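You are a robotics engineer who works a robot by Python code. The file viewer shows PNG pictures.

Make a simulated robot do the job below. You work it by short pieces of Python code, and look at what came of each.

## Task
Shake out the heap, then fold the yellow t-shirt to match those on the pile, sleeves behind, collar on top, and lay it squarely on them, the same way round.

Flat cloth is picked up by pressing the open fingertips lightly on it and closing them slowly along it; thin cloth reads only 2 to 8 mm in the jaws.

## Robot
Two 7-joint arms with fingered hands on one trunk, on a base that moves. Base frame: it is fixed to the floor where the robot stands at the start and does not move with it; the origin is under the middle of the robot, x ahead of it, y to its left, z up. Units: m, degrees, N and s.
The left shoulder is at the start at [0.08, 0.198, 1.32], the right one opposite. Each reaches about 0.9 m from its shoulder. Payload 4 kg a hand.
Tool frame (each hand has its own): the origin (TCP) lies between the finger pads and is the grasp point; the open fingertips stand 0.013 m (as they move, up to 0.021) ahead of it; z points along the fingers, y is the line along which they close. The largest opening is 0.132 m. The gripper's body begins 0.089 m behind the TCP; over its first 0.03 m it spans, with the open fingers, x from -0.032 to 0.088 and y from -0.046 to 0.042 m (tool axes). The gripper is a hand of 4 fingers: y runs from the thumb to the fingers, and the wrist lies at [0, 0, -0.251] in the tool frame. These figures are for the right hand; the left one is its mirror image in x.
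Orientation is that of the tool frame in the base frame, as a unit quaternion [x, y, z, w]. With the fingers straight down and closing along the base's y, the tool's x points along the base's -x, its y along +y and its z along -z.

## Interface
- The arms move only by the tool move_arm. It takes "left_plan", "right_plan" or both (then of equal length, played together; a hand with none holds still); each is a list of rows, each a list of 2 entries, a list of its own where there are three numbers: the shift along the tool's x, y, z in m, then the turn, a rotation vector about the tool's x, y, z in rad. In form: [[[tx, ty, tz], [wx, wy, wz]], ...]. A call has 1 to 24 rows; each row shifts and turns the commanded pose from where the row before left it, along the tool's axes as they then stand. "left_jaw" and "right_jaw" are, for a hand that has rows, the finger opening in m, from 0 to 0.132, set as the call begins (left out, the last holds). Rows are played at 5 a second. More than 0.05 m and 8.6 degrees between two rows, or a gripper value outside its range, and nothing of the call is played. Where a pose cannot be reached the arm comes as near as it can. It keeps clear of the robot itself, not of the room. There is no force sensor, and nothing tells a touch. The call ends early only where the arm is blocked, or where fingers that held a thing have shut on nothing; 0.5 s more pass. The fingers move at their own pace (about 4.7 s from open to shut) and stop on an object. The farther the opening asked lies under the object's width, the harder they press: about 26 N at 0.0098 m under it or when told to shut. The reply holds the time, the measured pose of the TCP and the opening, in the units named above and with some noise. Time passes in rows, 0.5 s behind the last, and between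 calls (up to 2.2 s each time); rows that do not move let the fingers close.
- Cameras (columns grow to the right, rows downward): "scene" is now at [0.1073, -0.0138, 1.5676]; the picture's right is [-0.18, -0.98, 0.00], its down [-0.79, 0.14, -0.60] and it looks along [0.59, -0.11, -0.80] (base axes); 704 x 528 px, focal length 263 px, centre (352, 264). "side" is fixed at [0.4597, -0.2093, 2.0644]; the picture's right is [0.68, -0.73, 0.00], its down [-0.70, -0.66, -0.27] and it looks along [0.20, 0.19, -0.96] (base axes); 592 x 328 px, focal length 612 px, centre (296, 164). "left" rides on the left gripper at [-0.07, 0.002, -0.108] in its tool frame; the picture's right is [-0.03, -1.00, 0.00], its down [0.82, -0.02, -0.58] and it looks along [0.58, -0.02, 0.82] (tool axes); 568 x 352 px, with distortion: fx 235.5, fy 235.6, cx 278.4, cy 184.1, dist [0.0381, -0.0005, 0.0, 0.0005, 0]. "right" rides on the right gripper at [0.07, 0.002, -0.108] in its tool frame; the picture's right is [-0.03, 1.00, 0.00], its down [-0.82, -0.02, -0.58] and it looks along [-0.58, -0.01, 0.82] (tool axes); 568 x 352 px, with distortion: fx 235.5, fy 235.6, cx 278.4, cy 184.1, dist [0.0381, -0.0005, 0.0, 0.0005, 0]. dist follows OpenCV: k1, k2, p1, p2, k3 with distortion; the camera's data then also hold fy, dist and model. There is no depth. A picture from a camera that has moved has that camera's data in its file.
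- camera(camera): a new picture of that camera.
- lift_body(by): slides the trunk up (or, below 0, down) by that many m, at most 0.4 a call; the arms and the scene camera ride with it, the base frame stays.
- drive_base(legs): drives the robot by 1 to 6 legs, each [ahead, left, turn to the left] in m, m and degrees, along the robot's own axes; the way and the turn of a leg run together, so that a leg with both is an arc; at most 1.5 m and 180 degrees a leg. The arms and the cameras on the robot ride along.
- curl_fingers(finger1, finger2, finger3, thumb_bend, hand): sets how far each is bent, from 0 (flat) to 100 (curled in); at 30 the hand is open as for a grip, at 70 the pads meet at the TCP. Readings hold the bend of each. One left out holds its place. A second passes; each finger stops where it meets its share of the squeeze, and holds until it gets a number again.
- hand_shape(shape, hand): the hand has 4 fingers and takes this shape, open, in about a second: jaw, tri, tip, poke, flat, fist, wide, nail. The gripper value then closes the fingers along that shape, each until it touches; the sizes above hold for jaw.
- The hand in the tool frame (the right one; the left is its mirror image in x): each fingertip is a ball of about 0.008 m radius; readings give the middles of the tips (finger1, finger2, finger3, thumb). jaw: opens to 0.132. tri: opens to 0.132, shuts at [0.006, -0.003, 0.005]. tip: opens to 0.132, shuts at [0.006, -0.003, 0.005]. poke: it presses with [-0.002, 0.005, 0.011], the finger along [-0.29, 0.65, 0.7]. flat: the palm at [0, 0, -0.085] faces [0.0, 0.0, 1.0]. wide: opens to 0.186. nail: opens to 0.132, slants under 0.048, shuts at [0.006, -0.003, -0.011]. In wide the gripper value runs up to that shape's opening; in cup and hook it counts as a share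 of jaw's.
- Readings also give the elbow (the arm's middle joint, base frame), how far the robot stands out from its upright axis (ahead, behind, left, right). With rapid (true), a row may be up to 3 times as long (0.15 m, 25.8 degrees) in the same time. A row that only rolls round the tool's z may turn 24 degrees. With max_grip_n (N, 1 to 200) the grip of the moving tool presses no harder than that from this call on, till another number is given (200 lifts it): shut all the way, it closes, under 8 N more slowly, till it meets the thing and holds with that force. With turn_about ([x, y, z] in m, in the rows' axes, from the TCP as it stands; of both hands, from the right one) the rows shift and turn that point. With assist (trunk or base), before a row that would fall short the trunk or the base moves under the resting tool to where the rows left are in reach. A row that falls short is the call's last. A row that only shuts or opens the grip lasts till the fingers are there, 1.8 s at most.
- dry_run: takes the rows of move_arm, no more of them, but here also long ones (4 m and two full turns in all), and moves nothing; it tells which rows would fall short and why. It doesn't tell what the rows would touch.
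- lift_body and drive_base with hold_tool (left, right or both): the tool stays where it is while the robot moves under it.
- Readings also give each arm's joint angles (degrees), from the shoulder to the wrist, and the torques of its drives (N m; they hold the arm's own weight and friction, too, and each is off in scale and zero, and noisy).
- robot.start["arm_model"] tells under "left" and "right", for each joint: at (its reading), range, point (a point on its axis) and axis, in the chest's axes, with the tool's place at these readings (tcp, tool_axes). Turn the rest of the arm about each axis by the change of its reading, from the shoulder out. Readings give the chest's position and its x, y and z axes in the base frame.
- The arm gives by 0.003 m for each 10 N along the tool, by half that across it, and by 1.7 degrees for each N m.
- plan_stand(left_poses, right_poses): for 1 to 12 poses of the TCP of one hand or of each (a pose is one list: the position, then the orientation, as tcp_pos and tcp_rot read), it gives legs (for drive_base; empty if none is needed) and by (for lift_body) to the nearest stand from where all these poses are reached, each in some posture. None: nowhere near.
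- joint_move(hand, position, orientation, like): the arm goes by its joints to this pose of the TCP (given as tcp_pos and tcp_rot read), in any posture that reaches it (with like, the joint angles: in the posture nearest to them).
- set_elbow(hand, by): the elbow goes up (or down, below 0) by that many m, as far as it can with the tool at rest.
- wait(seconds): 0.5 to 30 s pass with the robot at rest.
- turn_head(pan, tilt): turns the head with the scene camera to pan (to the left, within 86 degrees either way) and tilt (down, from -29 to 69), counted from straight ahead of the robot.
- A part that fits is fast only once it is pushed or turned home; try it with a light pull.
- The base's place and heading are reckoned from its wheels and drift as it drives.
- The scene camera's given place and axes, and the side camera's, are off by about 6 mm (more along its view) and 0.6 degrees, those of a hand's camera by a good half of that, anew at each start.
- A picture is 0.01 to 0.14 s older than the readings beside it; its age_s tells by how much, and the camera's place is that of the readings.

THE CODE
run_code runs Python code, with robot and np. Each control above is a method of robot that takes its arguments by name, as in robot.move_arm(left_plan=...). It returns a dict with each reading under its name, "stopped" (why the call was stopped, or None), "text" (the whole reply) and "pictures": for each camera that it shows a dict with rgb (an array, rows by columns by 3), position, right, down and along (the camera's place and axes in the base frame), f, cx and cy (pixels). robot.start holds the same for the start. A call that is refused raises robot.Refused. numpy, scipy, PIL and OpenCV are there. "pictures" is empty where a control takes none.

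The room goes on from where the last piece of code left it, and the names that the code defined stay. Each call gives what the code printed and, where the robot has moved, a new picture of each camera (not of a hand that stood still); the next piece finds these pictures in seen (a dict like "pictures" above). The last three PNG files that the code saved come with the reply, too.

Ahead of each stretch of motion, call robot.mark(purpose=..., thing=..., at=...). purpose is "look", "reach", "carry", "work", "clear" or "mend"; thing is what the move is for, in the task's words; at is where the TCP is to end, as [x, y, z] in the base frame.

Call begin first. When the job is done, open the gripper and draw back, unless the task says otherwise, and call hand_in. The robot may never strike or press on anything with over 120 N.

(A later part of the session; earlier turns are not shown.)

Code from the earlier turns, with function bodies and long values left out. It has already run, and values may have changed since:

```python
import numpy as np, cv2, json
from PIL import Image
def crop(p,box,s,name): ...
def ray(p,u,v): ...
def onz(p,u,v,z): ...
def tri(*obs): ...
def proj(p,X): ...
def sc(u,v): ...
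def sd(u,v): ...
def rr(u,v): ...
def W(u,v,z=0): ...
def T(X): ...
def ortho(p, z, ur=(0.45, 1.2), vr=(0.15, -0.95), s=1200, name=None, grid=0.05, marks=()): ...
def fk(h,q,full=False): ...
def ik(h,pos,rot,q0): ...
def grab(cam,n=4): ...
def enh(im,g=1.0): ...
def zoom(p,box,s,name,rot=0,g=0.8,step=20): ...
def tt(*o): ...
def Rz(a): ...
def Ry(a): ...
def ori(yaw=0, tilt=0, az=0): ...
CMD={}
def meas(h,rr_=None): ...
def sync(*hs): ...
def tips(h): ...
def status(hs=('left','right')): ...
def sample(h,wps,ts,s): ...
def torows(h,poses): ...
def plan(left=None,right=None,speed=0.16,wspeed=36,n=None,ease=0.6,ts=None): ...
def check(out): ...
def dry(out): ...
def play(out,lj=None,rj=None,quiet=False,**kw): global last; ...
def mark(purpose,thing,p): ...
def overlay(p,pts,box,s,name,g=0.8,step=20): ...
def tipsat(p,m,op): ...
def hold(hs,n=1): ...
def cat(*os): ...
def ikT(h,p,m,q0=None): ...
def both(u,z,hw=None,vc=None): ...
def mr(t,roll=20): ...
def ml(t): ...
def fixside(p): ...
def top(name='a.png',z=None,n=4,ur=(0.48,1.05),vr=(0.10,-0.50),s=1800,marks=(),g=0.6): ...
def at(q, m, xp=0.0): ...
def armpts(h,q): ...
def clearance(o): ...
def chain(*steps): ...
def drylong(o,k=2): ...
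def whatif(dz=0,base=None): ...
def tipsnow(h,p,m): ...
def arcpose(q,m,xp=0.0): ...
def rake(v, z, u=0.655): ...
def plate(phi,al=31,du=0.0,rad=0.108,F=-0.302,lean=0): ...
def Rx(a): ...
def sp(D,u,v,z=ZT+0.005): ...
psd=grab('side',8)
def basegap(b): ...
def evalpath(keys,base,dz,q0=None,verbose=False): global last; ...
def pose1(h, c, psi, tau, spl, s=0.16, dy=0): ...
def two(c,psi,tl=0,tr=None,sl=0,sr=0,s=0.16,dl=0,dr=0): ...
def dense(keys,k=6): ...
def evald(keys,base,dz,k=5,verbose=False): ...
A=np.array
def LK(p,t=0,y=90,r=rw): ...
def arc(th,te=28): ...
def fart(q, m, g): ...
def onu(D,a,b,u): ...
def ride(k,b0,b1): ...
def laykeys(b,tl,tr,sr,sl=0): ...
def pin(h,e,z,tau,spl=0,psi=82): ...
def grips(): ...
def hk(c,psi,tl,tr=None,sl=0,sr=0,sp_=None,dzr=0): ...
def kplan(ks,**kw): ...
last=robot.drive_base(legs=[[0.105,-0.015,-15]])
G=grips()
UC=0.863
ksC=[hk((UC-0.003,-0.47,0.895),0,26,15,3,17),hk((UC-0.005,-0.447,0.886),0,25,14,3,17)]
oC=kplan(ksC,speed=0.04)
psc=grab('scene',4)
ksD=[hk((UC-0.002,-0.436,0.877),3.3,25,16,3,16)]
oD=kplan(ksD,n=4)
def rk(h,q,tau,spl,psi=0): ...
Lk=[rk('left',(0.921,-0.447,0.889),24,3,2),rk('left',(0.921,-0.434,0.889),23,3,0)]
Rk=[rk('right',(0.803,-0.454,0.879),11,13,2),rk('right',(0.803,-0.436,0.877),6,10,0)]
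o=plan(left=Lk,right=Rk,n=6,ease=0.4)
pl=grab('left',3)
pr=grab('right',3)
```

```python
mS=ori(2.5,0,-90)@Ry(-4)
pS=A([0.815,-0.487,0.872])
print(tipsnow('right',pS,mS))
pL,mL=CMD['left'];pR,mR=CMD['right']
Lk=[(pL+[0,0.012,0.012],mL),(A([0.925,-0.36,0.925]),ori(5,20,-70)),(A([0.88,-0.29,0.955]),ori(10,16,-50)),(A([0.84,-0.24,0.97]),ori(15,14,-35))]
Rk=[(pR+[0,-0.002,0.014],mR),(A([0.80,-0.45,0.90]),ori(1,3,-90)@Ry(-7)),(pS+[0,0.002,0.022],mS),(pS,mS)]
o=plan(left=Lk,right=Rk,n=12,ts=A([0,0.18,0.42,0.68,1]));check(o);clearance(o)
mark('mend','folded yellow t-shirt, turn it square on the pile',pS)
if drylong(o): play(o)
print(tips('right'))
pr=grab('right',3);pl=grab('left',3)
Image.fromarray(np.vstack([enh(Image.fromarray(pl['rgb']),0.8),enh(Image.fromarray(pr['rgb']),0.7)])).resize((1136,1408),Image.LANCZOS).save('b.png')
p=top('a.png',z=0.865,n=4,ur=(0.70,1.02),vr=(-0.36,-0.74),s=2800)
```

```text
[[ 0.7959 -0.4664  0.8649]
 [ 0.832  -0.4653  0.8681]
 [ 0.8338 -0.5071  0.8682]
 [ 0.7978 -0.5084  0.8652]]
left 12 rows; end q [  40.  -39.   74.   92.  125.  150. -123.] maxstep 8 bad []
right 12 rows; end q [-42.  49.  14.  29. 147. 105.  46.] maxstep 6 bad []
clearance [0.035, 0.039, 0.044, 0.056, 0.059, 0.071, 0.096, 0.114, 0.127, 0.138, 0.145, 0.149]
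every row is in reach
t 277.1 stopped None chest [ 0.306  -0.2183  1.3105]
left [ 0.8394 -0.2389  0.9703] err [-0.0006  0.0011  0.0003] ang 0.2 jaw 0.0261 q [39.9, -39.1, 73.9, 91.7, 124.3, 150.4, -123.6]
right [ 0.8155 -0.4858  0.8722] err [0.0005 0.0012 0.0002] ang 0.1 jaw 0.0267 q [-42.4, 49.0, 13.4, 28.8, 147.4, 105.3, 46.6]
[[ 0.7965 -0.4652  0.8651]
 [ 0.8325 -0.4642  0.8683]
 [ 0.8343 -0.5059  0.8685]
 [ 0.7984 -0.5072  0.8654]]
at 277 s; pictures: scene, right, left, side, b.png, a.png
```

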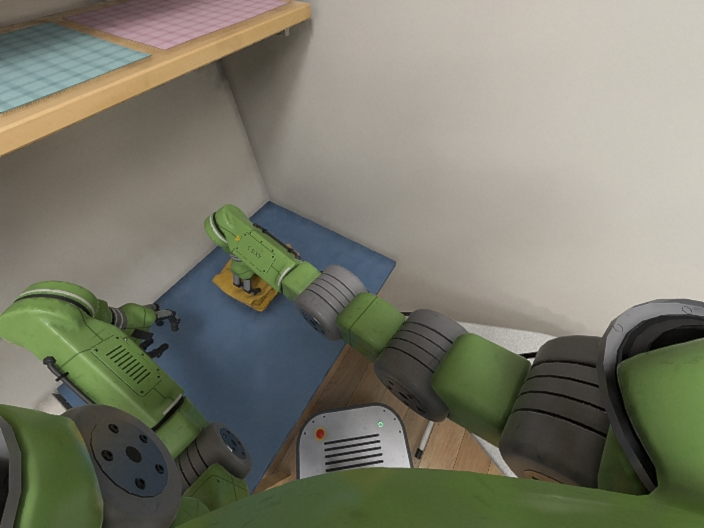

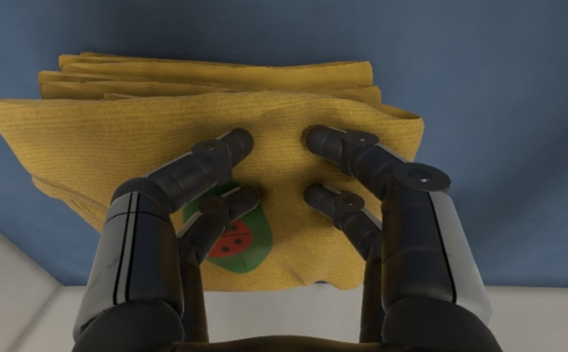

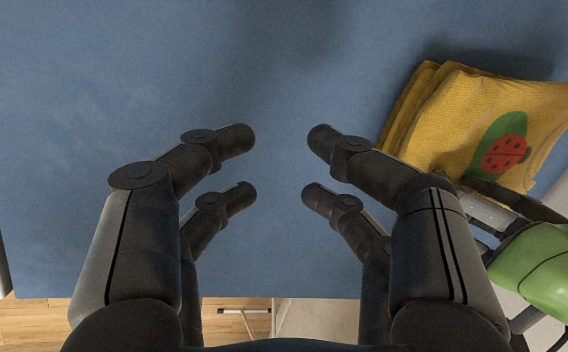

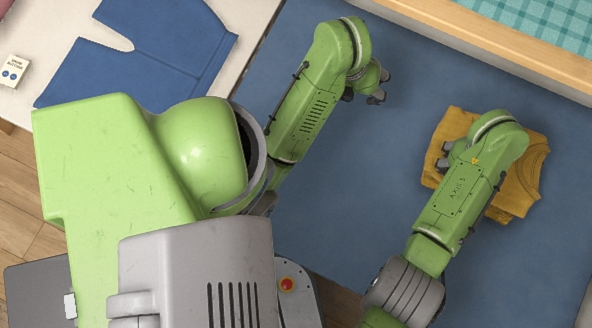

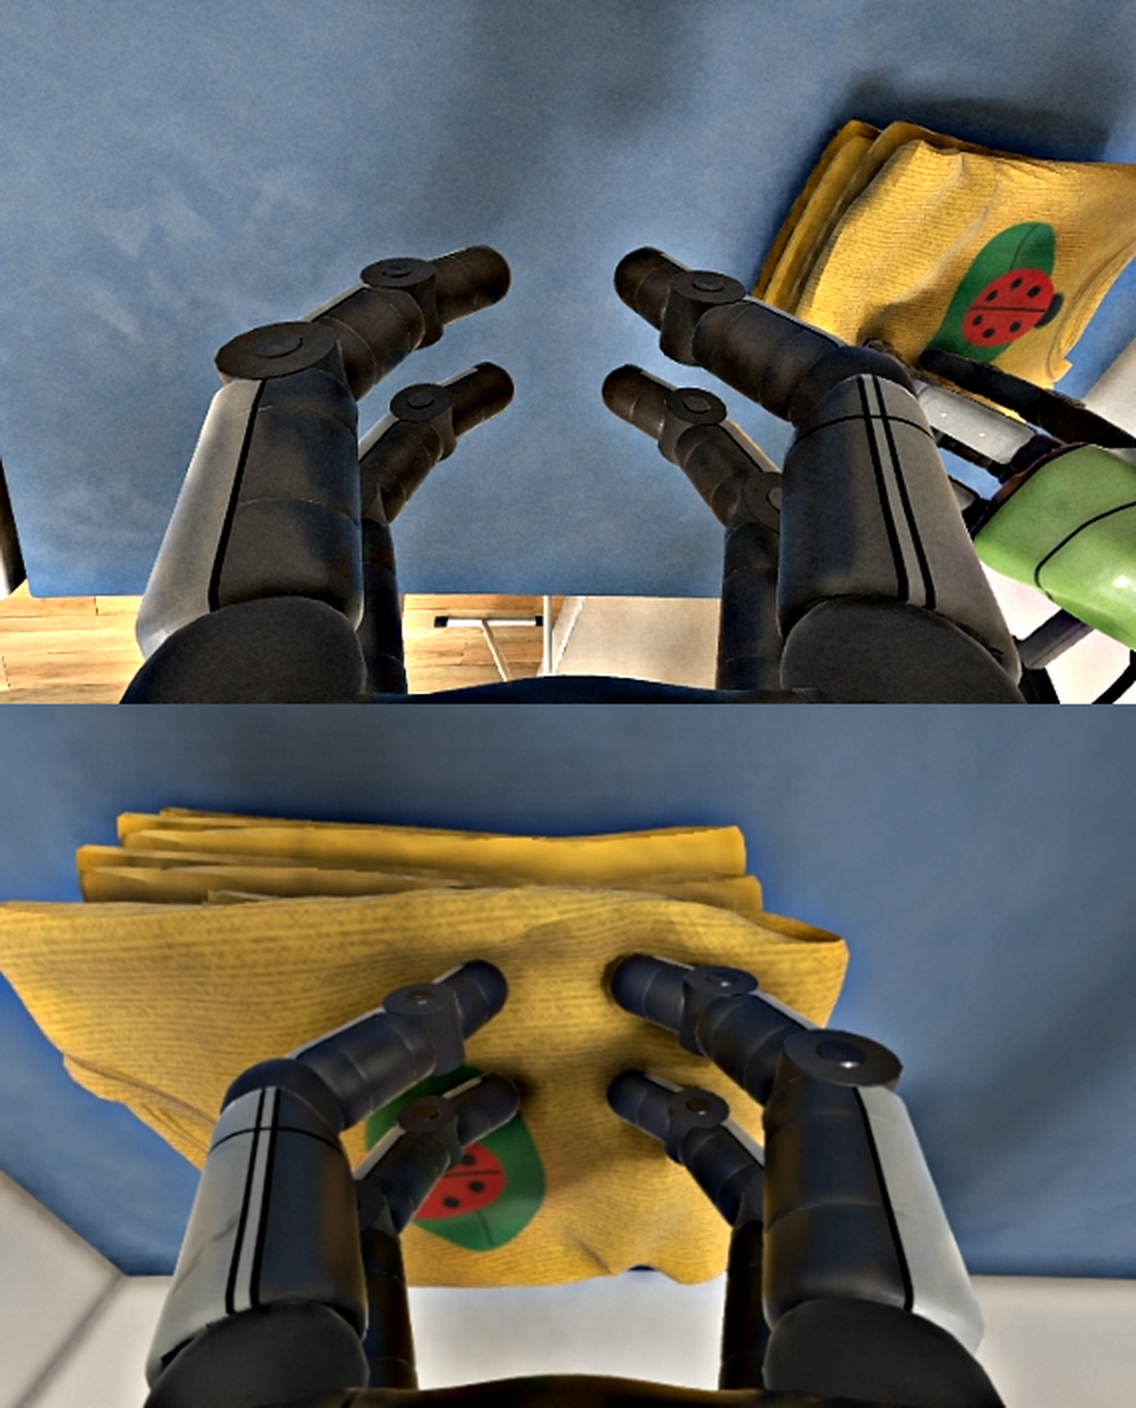

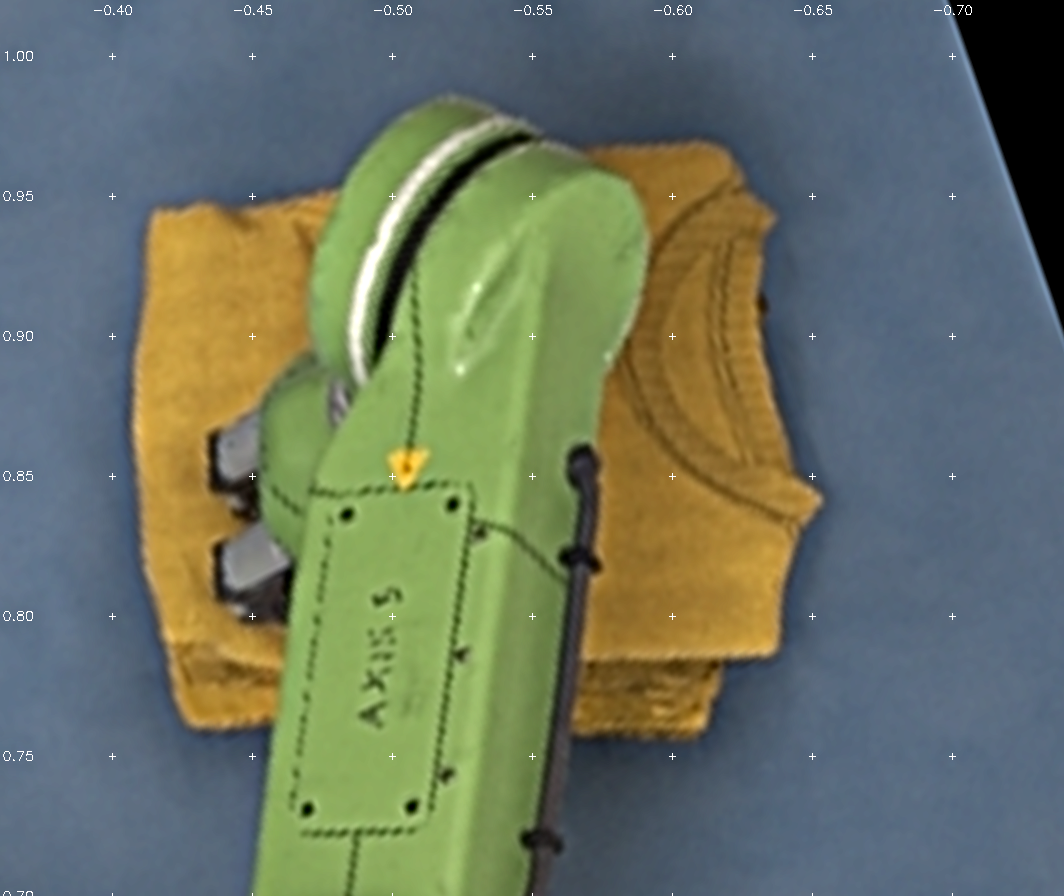

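```python
pR,mR=CMD['right'];piv=A([0.90,-0.445,0])
def turnp(a,dz): return (Rz(a)@(pR-piv)+piv+[0,0,dz],Rz(a)@mR)
o=plan(right=[turnp(0,-0.004)],n=2);play(o)
print(tips('right'))
o=plan(right=[turnp(-2.75,-0.004),turnp(-5.5,-0.004)],n=6);check(o)
if drylong(o): play(o)
pr=grab('right',3);pl=grab('left',3)
Image.fromarray(np.vstack([enh(Image.fromarray(pl['rgb']),0.8),enh(Image.fromarray(pr['rgb']),0.7)])).resize((1136,1408),Image.LANCZOS).save('b.png')
p=top('a.png',z=0.865,n=4,ur=(0.70,1.02),vr=(-0.36,-0.74),s=2800)
```

```text
t 277.8 stopped None chest [ 0.3059 -0.2181  1.3105]
right [ 0.8155 -0.4859  0.8693] err [0.0005 0.0011 0.0013] ang 0.1 jaw 0.0264 q [-42.4, 49.1, 12.9, 28.7, 147.8, 104.6, 46.9]
[[ 0.7973 -0.4659  0.8627]
 [ 0.8325 -0.4643  0.8654]
 [ 0.8356 -0.5063  0.8649]
 [ 0.7983 -0.5073  0.8625]]
right 6 rows; end q [-43.  47.  14.  30. 147. 106.  52.] maxstep 1 bad []
every row is in reach
t 279.9 stopped None chest [ 0.306  -0.2184  1.3105]
right [ 0.8122 -0.4782  0.8683] err [0.0009 0.0005 0.0003] ang 0.4 jaw 0.0249 q [-43.4, 47.2, 14.0, 30.6, 146.3, 106.2, 52.8]
at 280 s; pictures: scene, right, side, b.png, a.png
```

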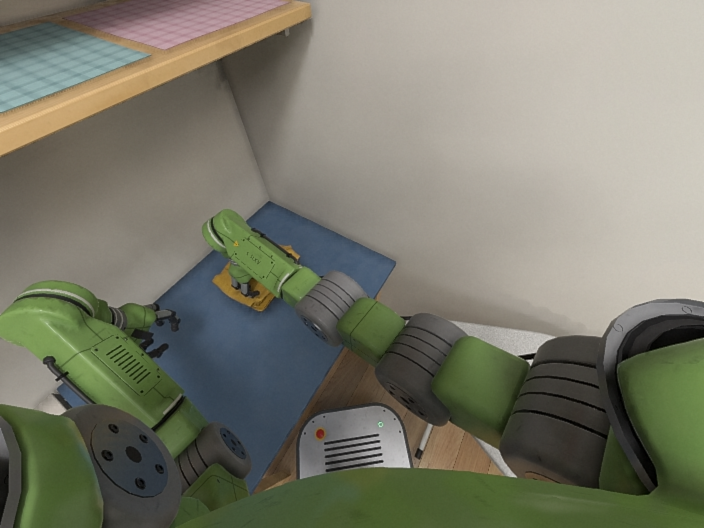

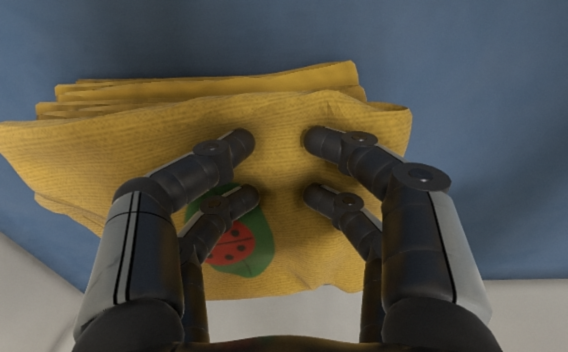

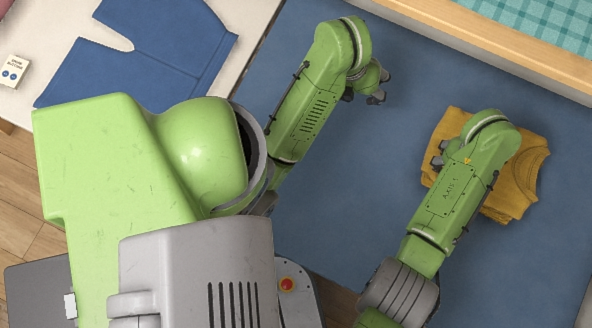

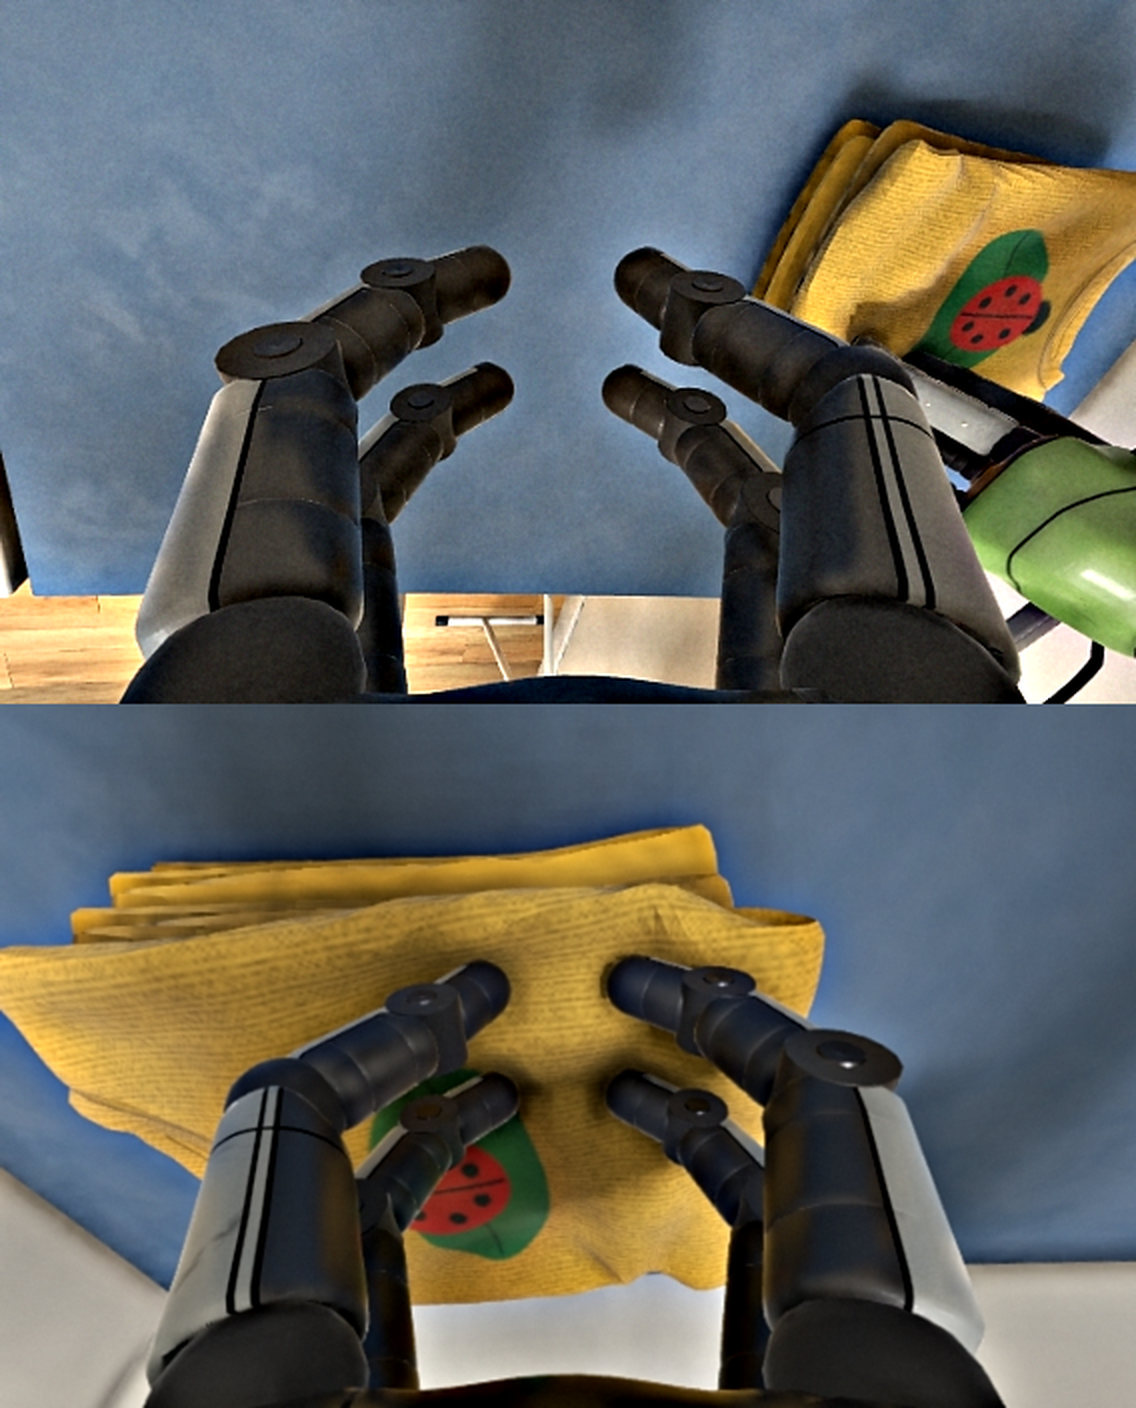

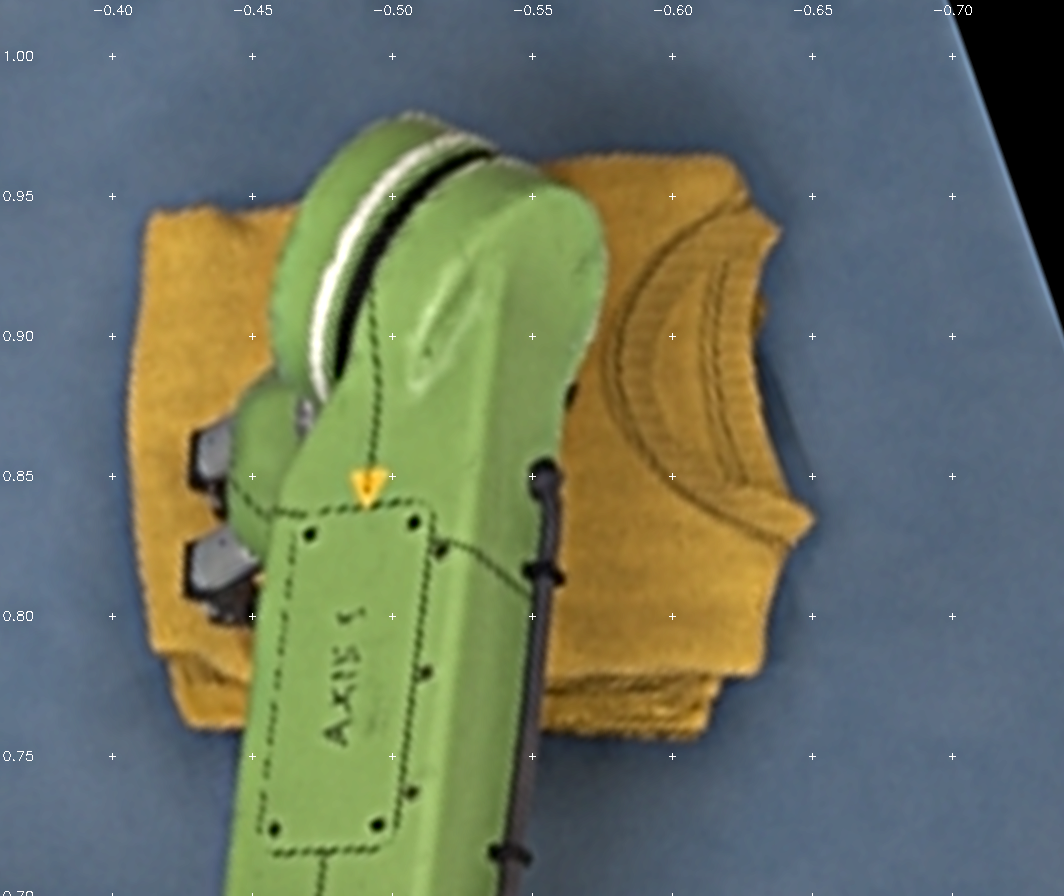

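```python
pR,mR=CMD['right'];piv=A([0.875,-0.49,0])
o=plan(right=[turnp(-2,-0.001),turnp(-4,-0.001)],n=4);check(o)
if drylong(o): play(o)
p=top('c.png',z=0.865,n=4,ur=(0.70,1.02),vr=(-0.36,-0.74),s=2400)
pR,mR=CMD['right']
o=plan(right=[(pR+[0,0,0.03],mR),(A([0.77,-0.478,0.95]),ori(-3,6,-10)),(A([0.64,-0.45,0.985]),ori(0,12,-10))],speed=0.13);check(o);clearance(o)
mark('clear','folded yellow t-shirt',(0.64,-0.45,0.985))
if drylong(o): play(o,rj=0.06)
p=top('a.png',z=0.865,n=6,ur=(0.70,1.02),vr=(-0.36,-0.74),s=2800)
pr=grab('right',4);pl=grab('left',4)
Image.fromarray(np.vstack([pl['rgb'],pr['rgb']])).resize((1136,1408),Image.LANCZOS).save('b.png')
```

```text
right 4 rows; end q [-44.  48.  13.  31. 146. 106.  57.] maxstep 1 bad []
every row is in reach
t 281.2 stopped None chest [ 0.306  -0.2185  1.3105]
right [ 0.8129 -0.4733  0.8674] err [0.0005 0.001  0.0004] ang 0.4 jaw 0.0275 q [-44.0, 47.2, 13.5, 31.0, 146.1, 106.1, 57.1]
right 10 rows; end q [-45. -16.  73.  67. 119. 147.  25.] maxstep 11 bad []
clearance [0.137, 0.138, 0.14, 0.146, 0.151, 0.157, 0.164, 0.165, 0.162, 0.16]
every row is in reach
t 283.9 stopped None chest [ 0.3049 -0.2182  1.3162]
right [ 0.6398 -0.4487  0.9857] err [-0.0002  0.0013  0.0007] ang 0.1 jaw 0.0609 q [-45.2, -14.9, 69.6, 70.3, 118.2, 148.6, 23.9]
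at 284 s; pictures: scene, right, side, c.png, a.png, b.png
```

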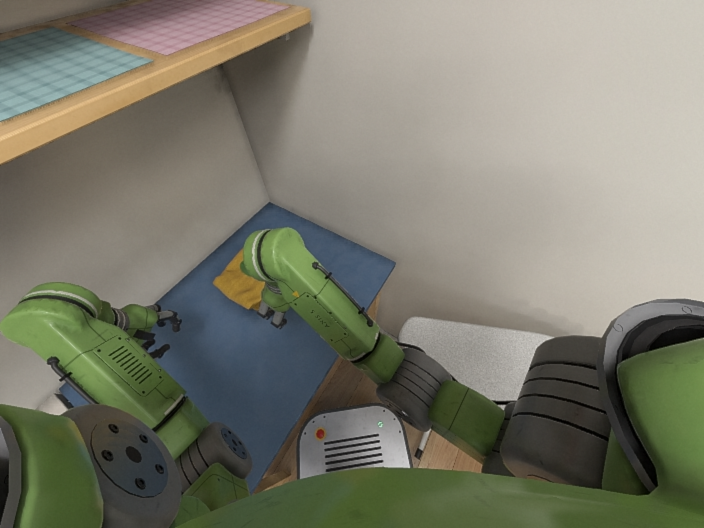

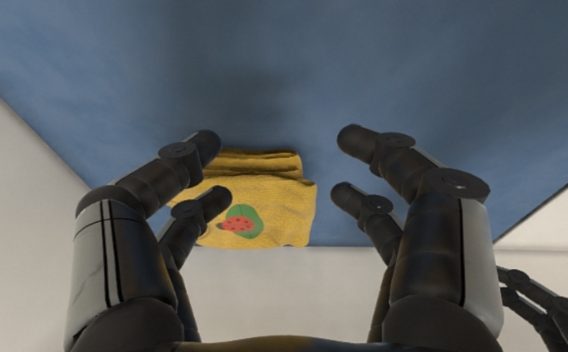

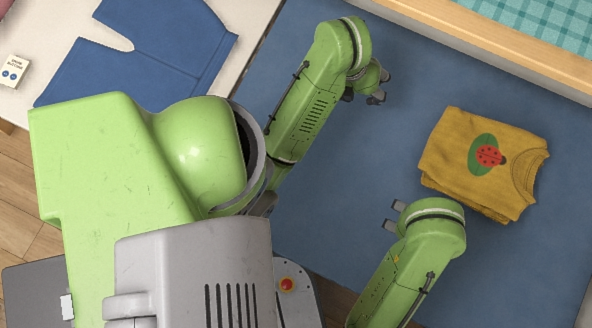

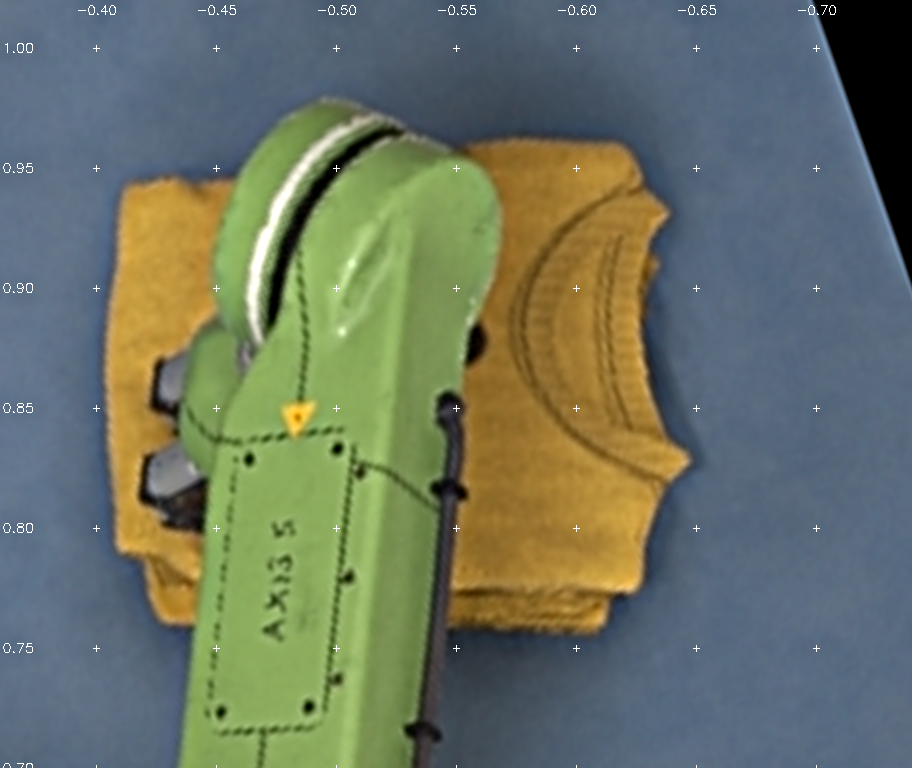

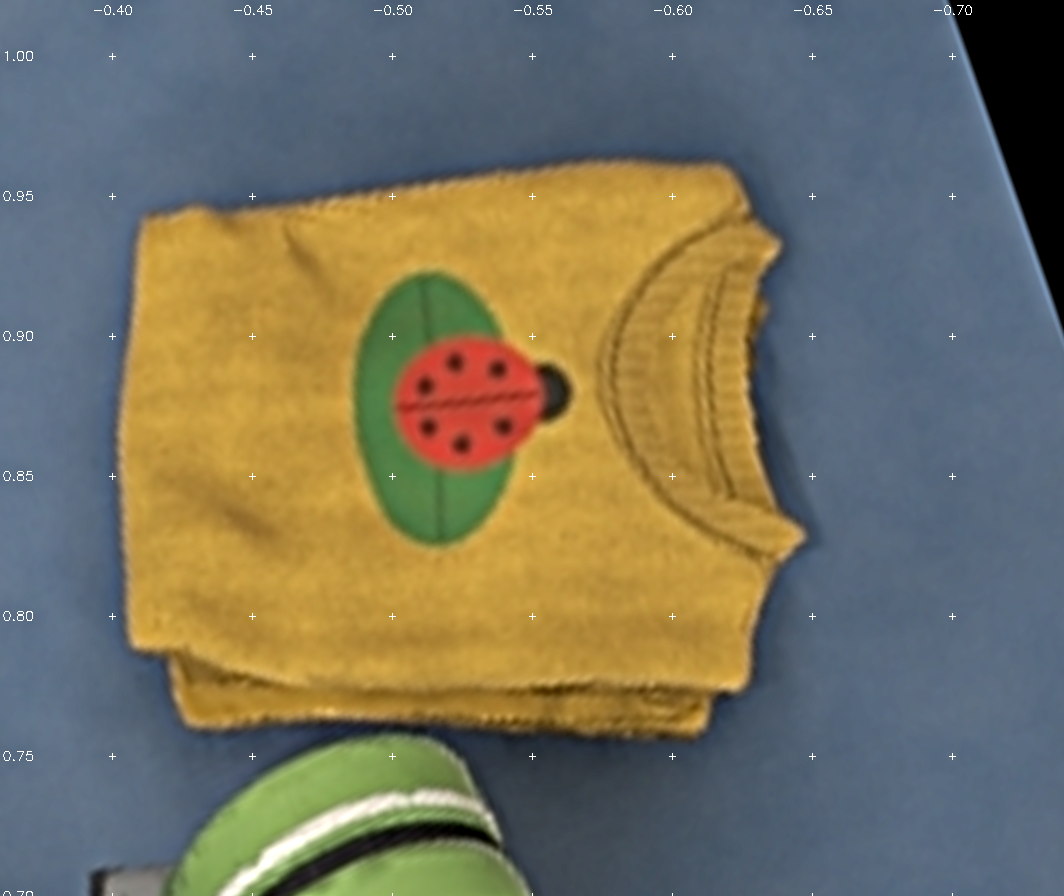

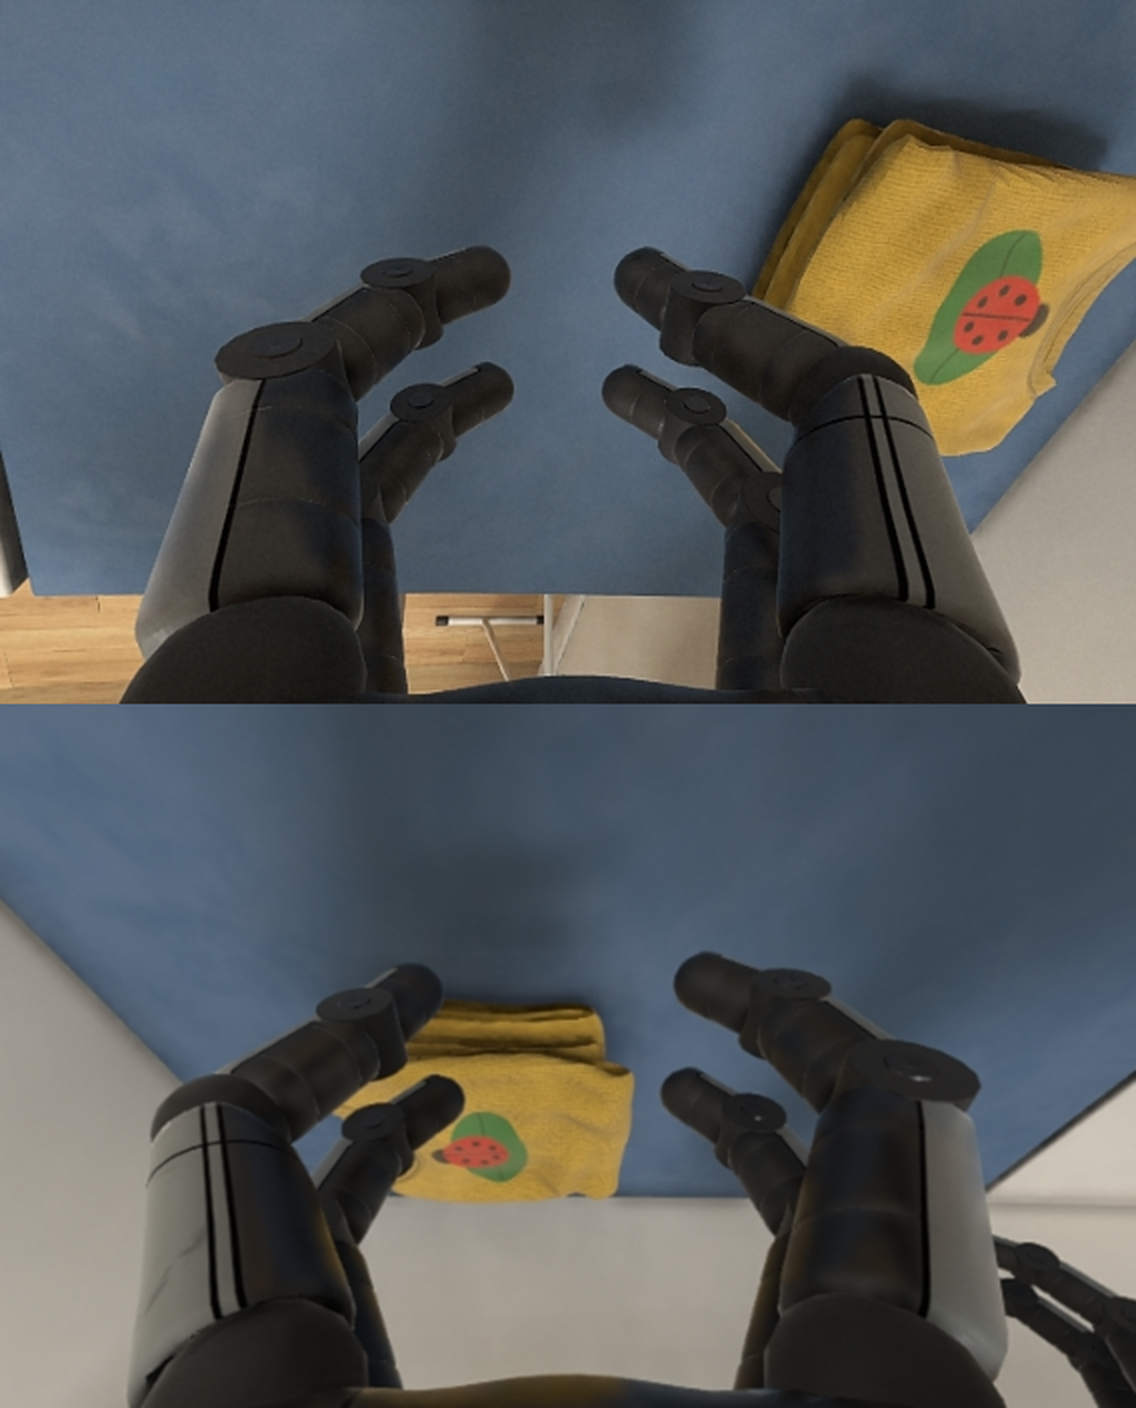

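```python
def outline(D,z):
    im=np.asarray(ortho(D,z,ur=(0.74,1.0),vr=(-0.38,-0.68),s=2000,grid=False)).astype(int)
    return im,((im[...,0]-im[...,2]>35)|((im[...,1]-im[...,2]>15)&(im[...,1]>im[...,0]))).astype(np.uint8)
now=fixside(grab('side',8));st=robot.start['pictures']['side']
res=[]
for nm,D,z in(('pile at start',fixside(dict(st)),0.845),('pile before laying',fixside(psd),0.845),('shirt now',now,0.868)):
    im,mk=outline(D,z);c=max(cv2.findContours(mk,cv2.RETR_EXTERNAL,cv2.CHAIN_APPROX_NONE)[0],key=cv2.contourArea)
    M=cv2.moments(c);(cx,cy),(w,h),a=cv2.minAreaRect(c)
    print(nm,'centre',round(1.0-M['m01']/M['m00']/2000,3),round(-0.38-M['m10']/M['m00']/2000,3),'rect',round(w/2000,3),round(h/2000,3),round(a,1),'area',round(M['m00']/4e6,4));res.append((im,c))
im=np.ascontiguousarray(res[2][0].astype(np.uint8));cv2.drawContours(im,[res[0][1]],-1,(255,255,255),1)
Image.fromarray(im).resize((1200,1040)).save('a.png')
Image.fromarray(np.vstack([st['rgb'],now['rgb']])).resize((1184,1312)).save('b.png')
pr=grab('right',6);zoom(pr,(160,130,330,260),7,'c.png')
print(last['left_gripper_width'],last['right_gripper_width'])
```

```text
pile at start centre 0.862 -0.527 rect 0.2 0.222 89.7 area 0.0401
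pile before laying centre 0.863 -0.527 rect 0.2 0.222 89.4 area 0.04
shirt now centre 0.857 -0.521 rect 0.206 0.242 87.0 area 0.0428
0.0261 0.0609
at 284 s; pictures: a.png, b.png, c.png
```

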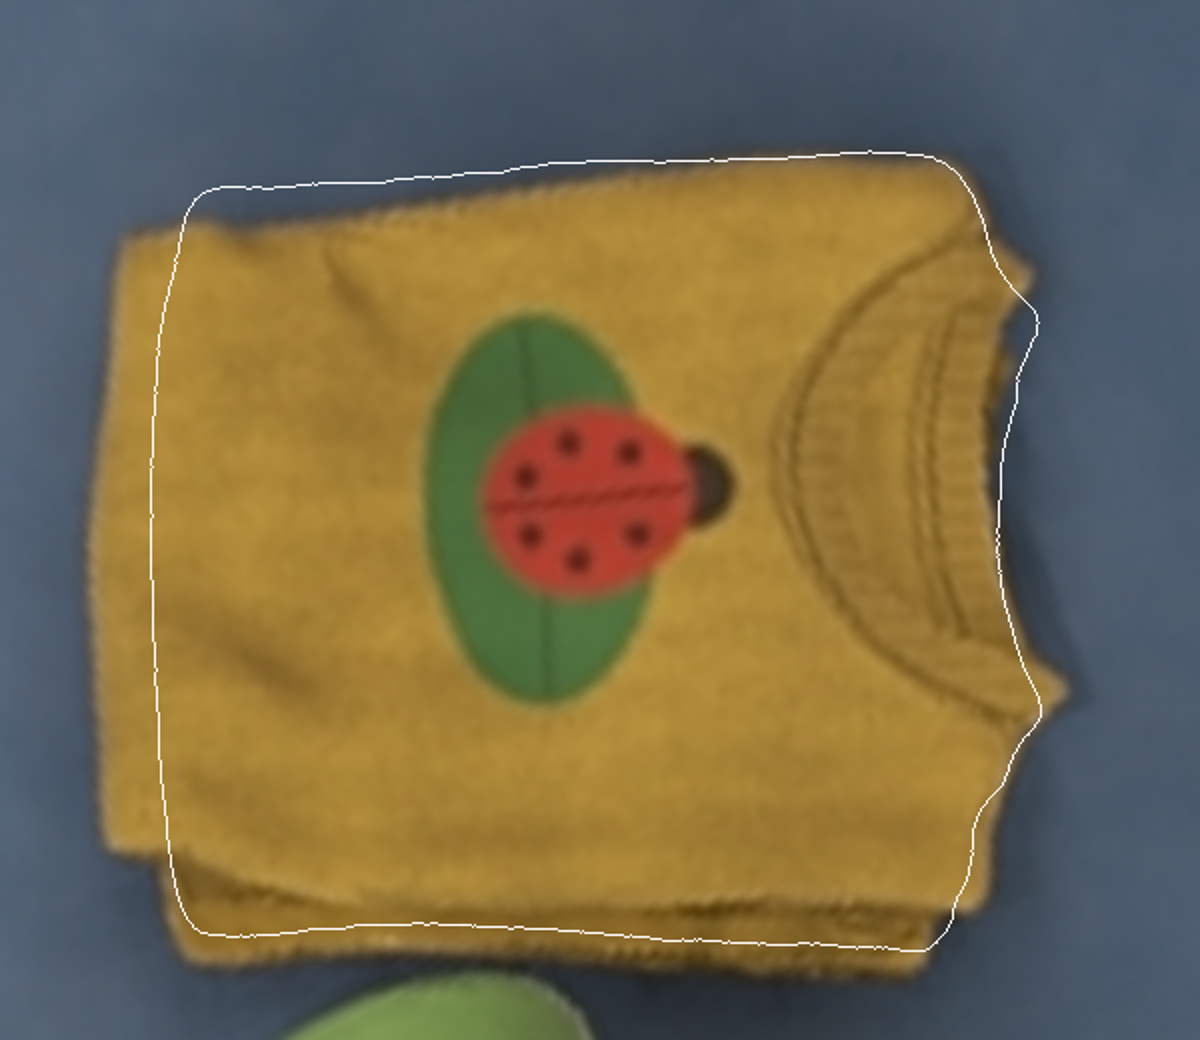

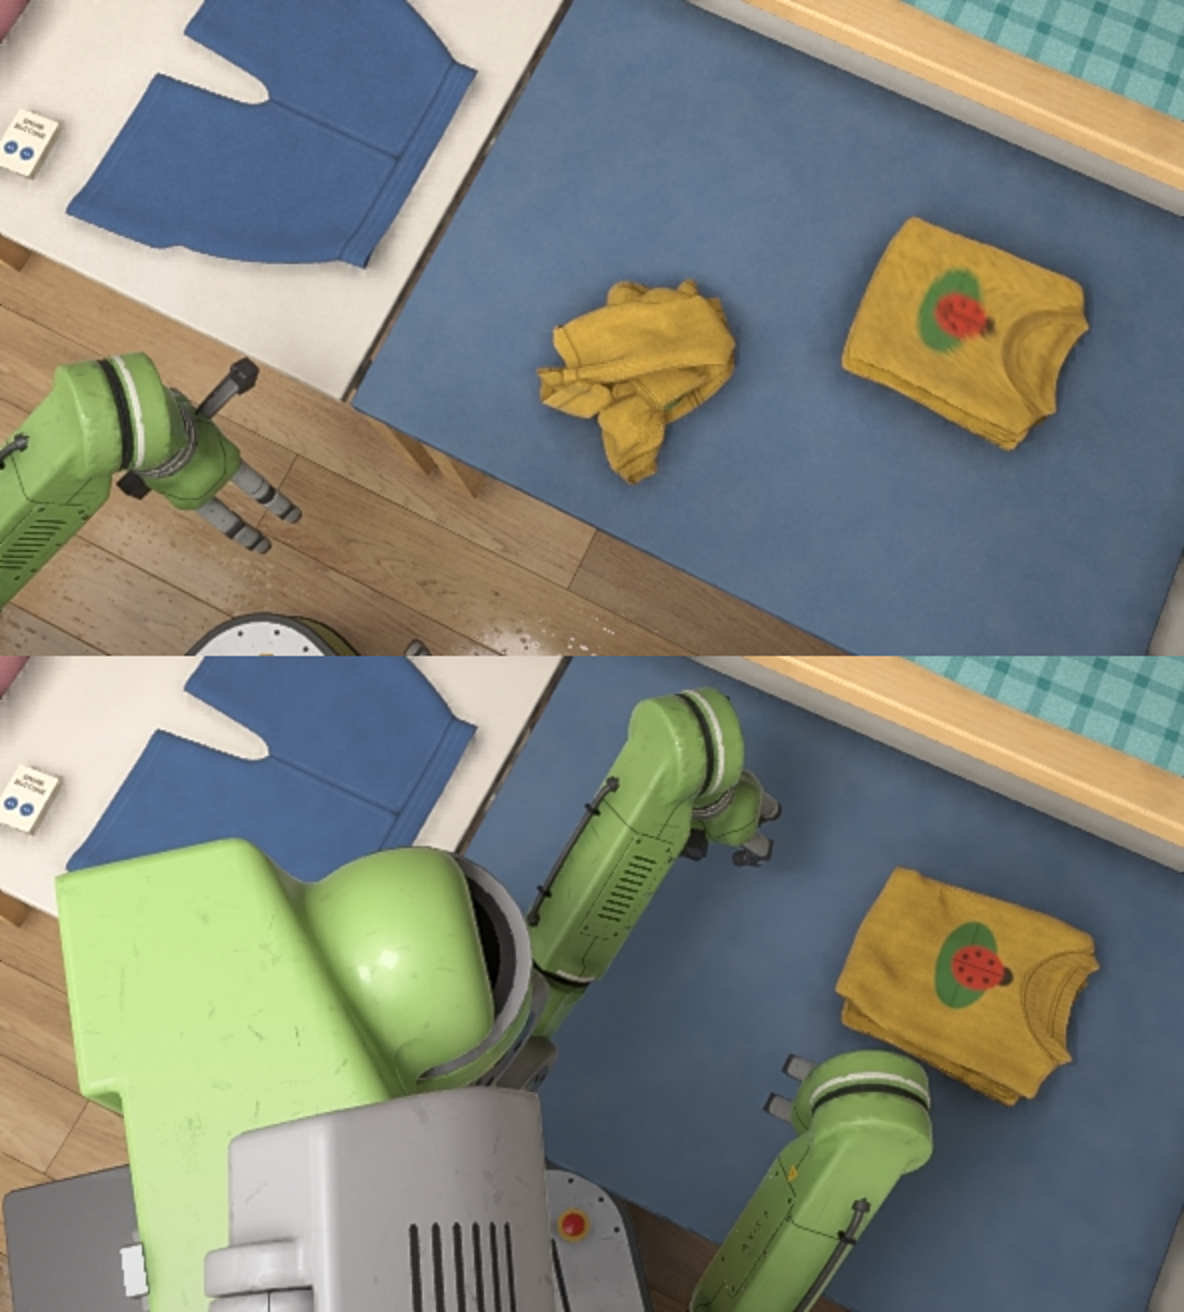

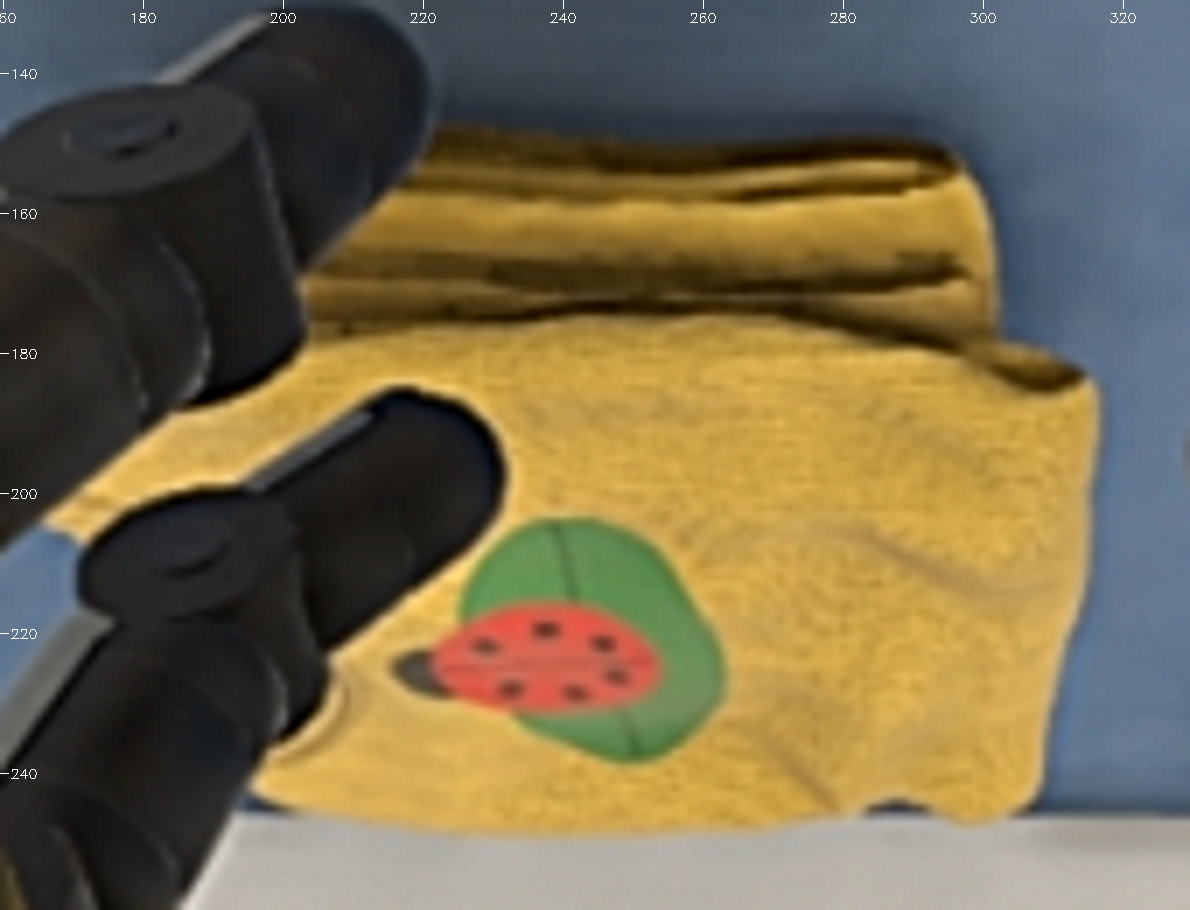

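Request:
hand_in()

```text
Handed in.
```

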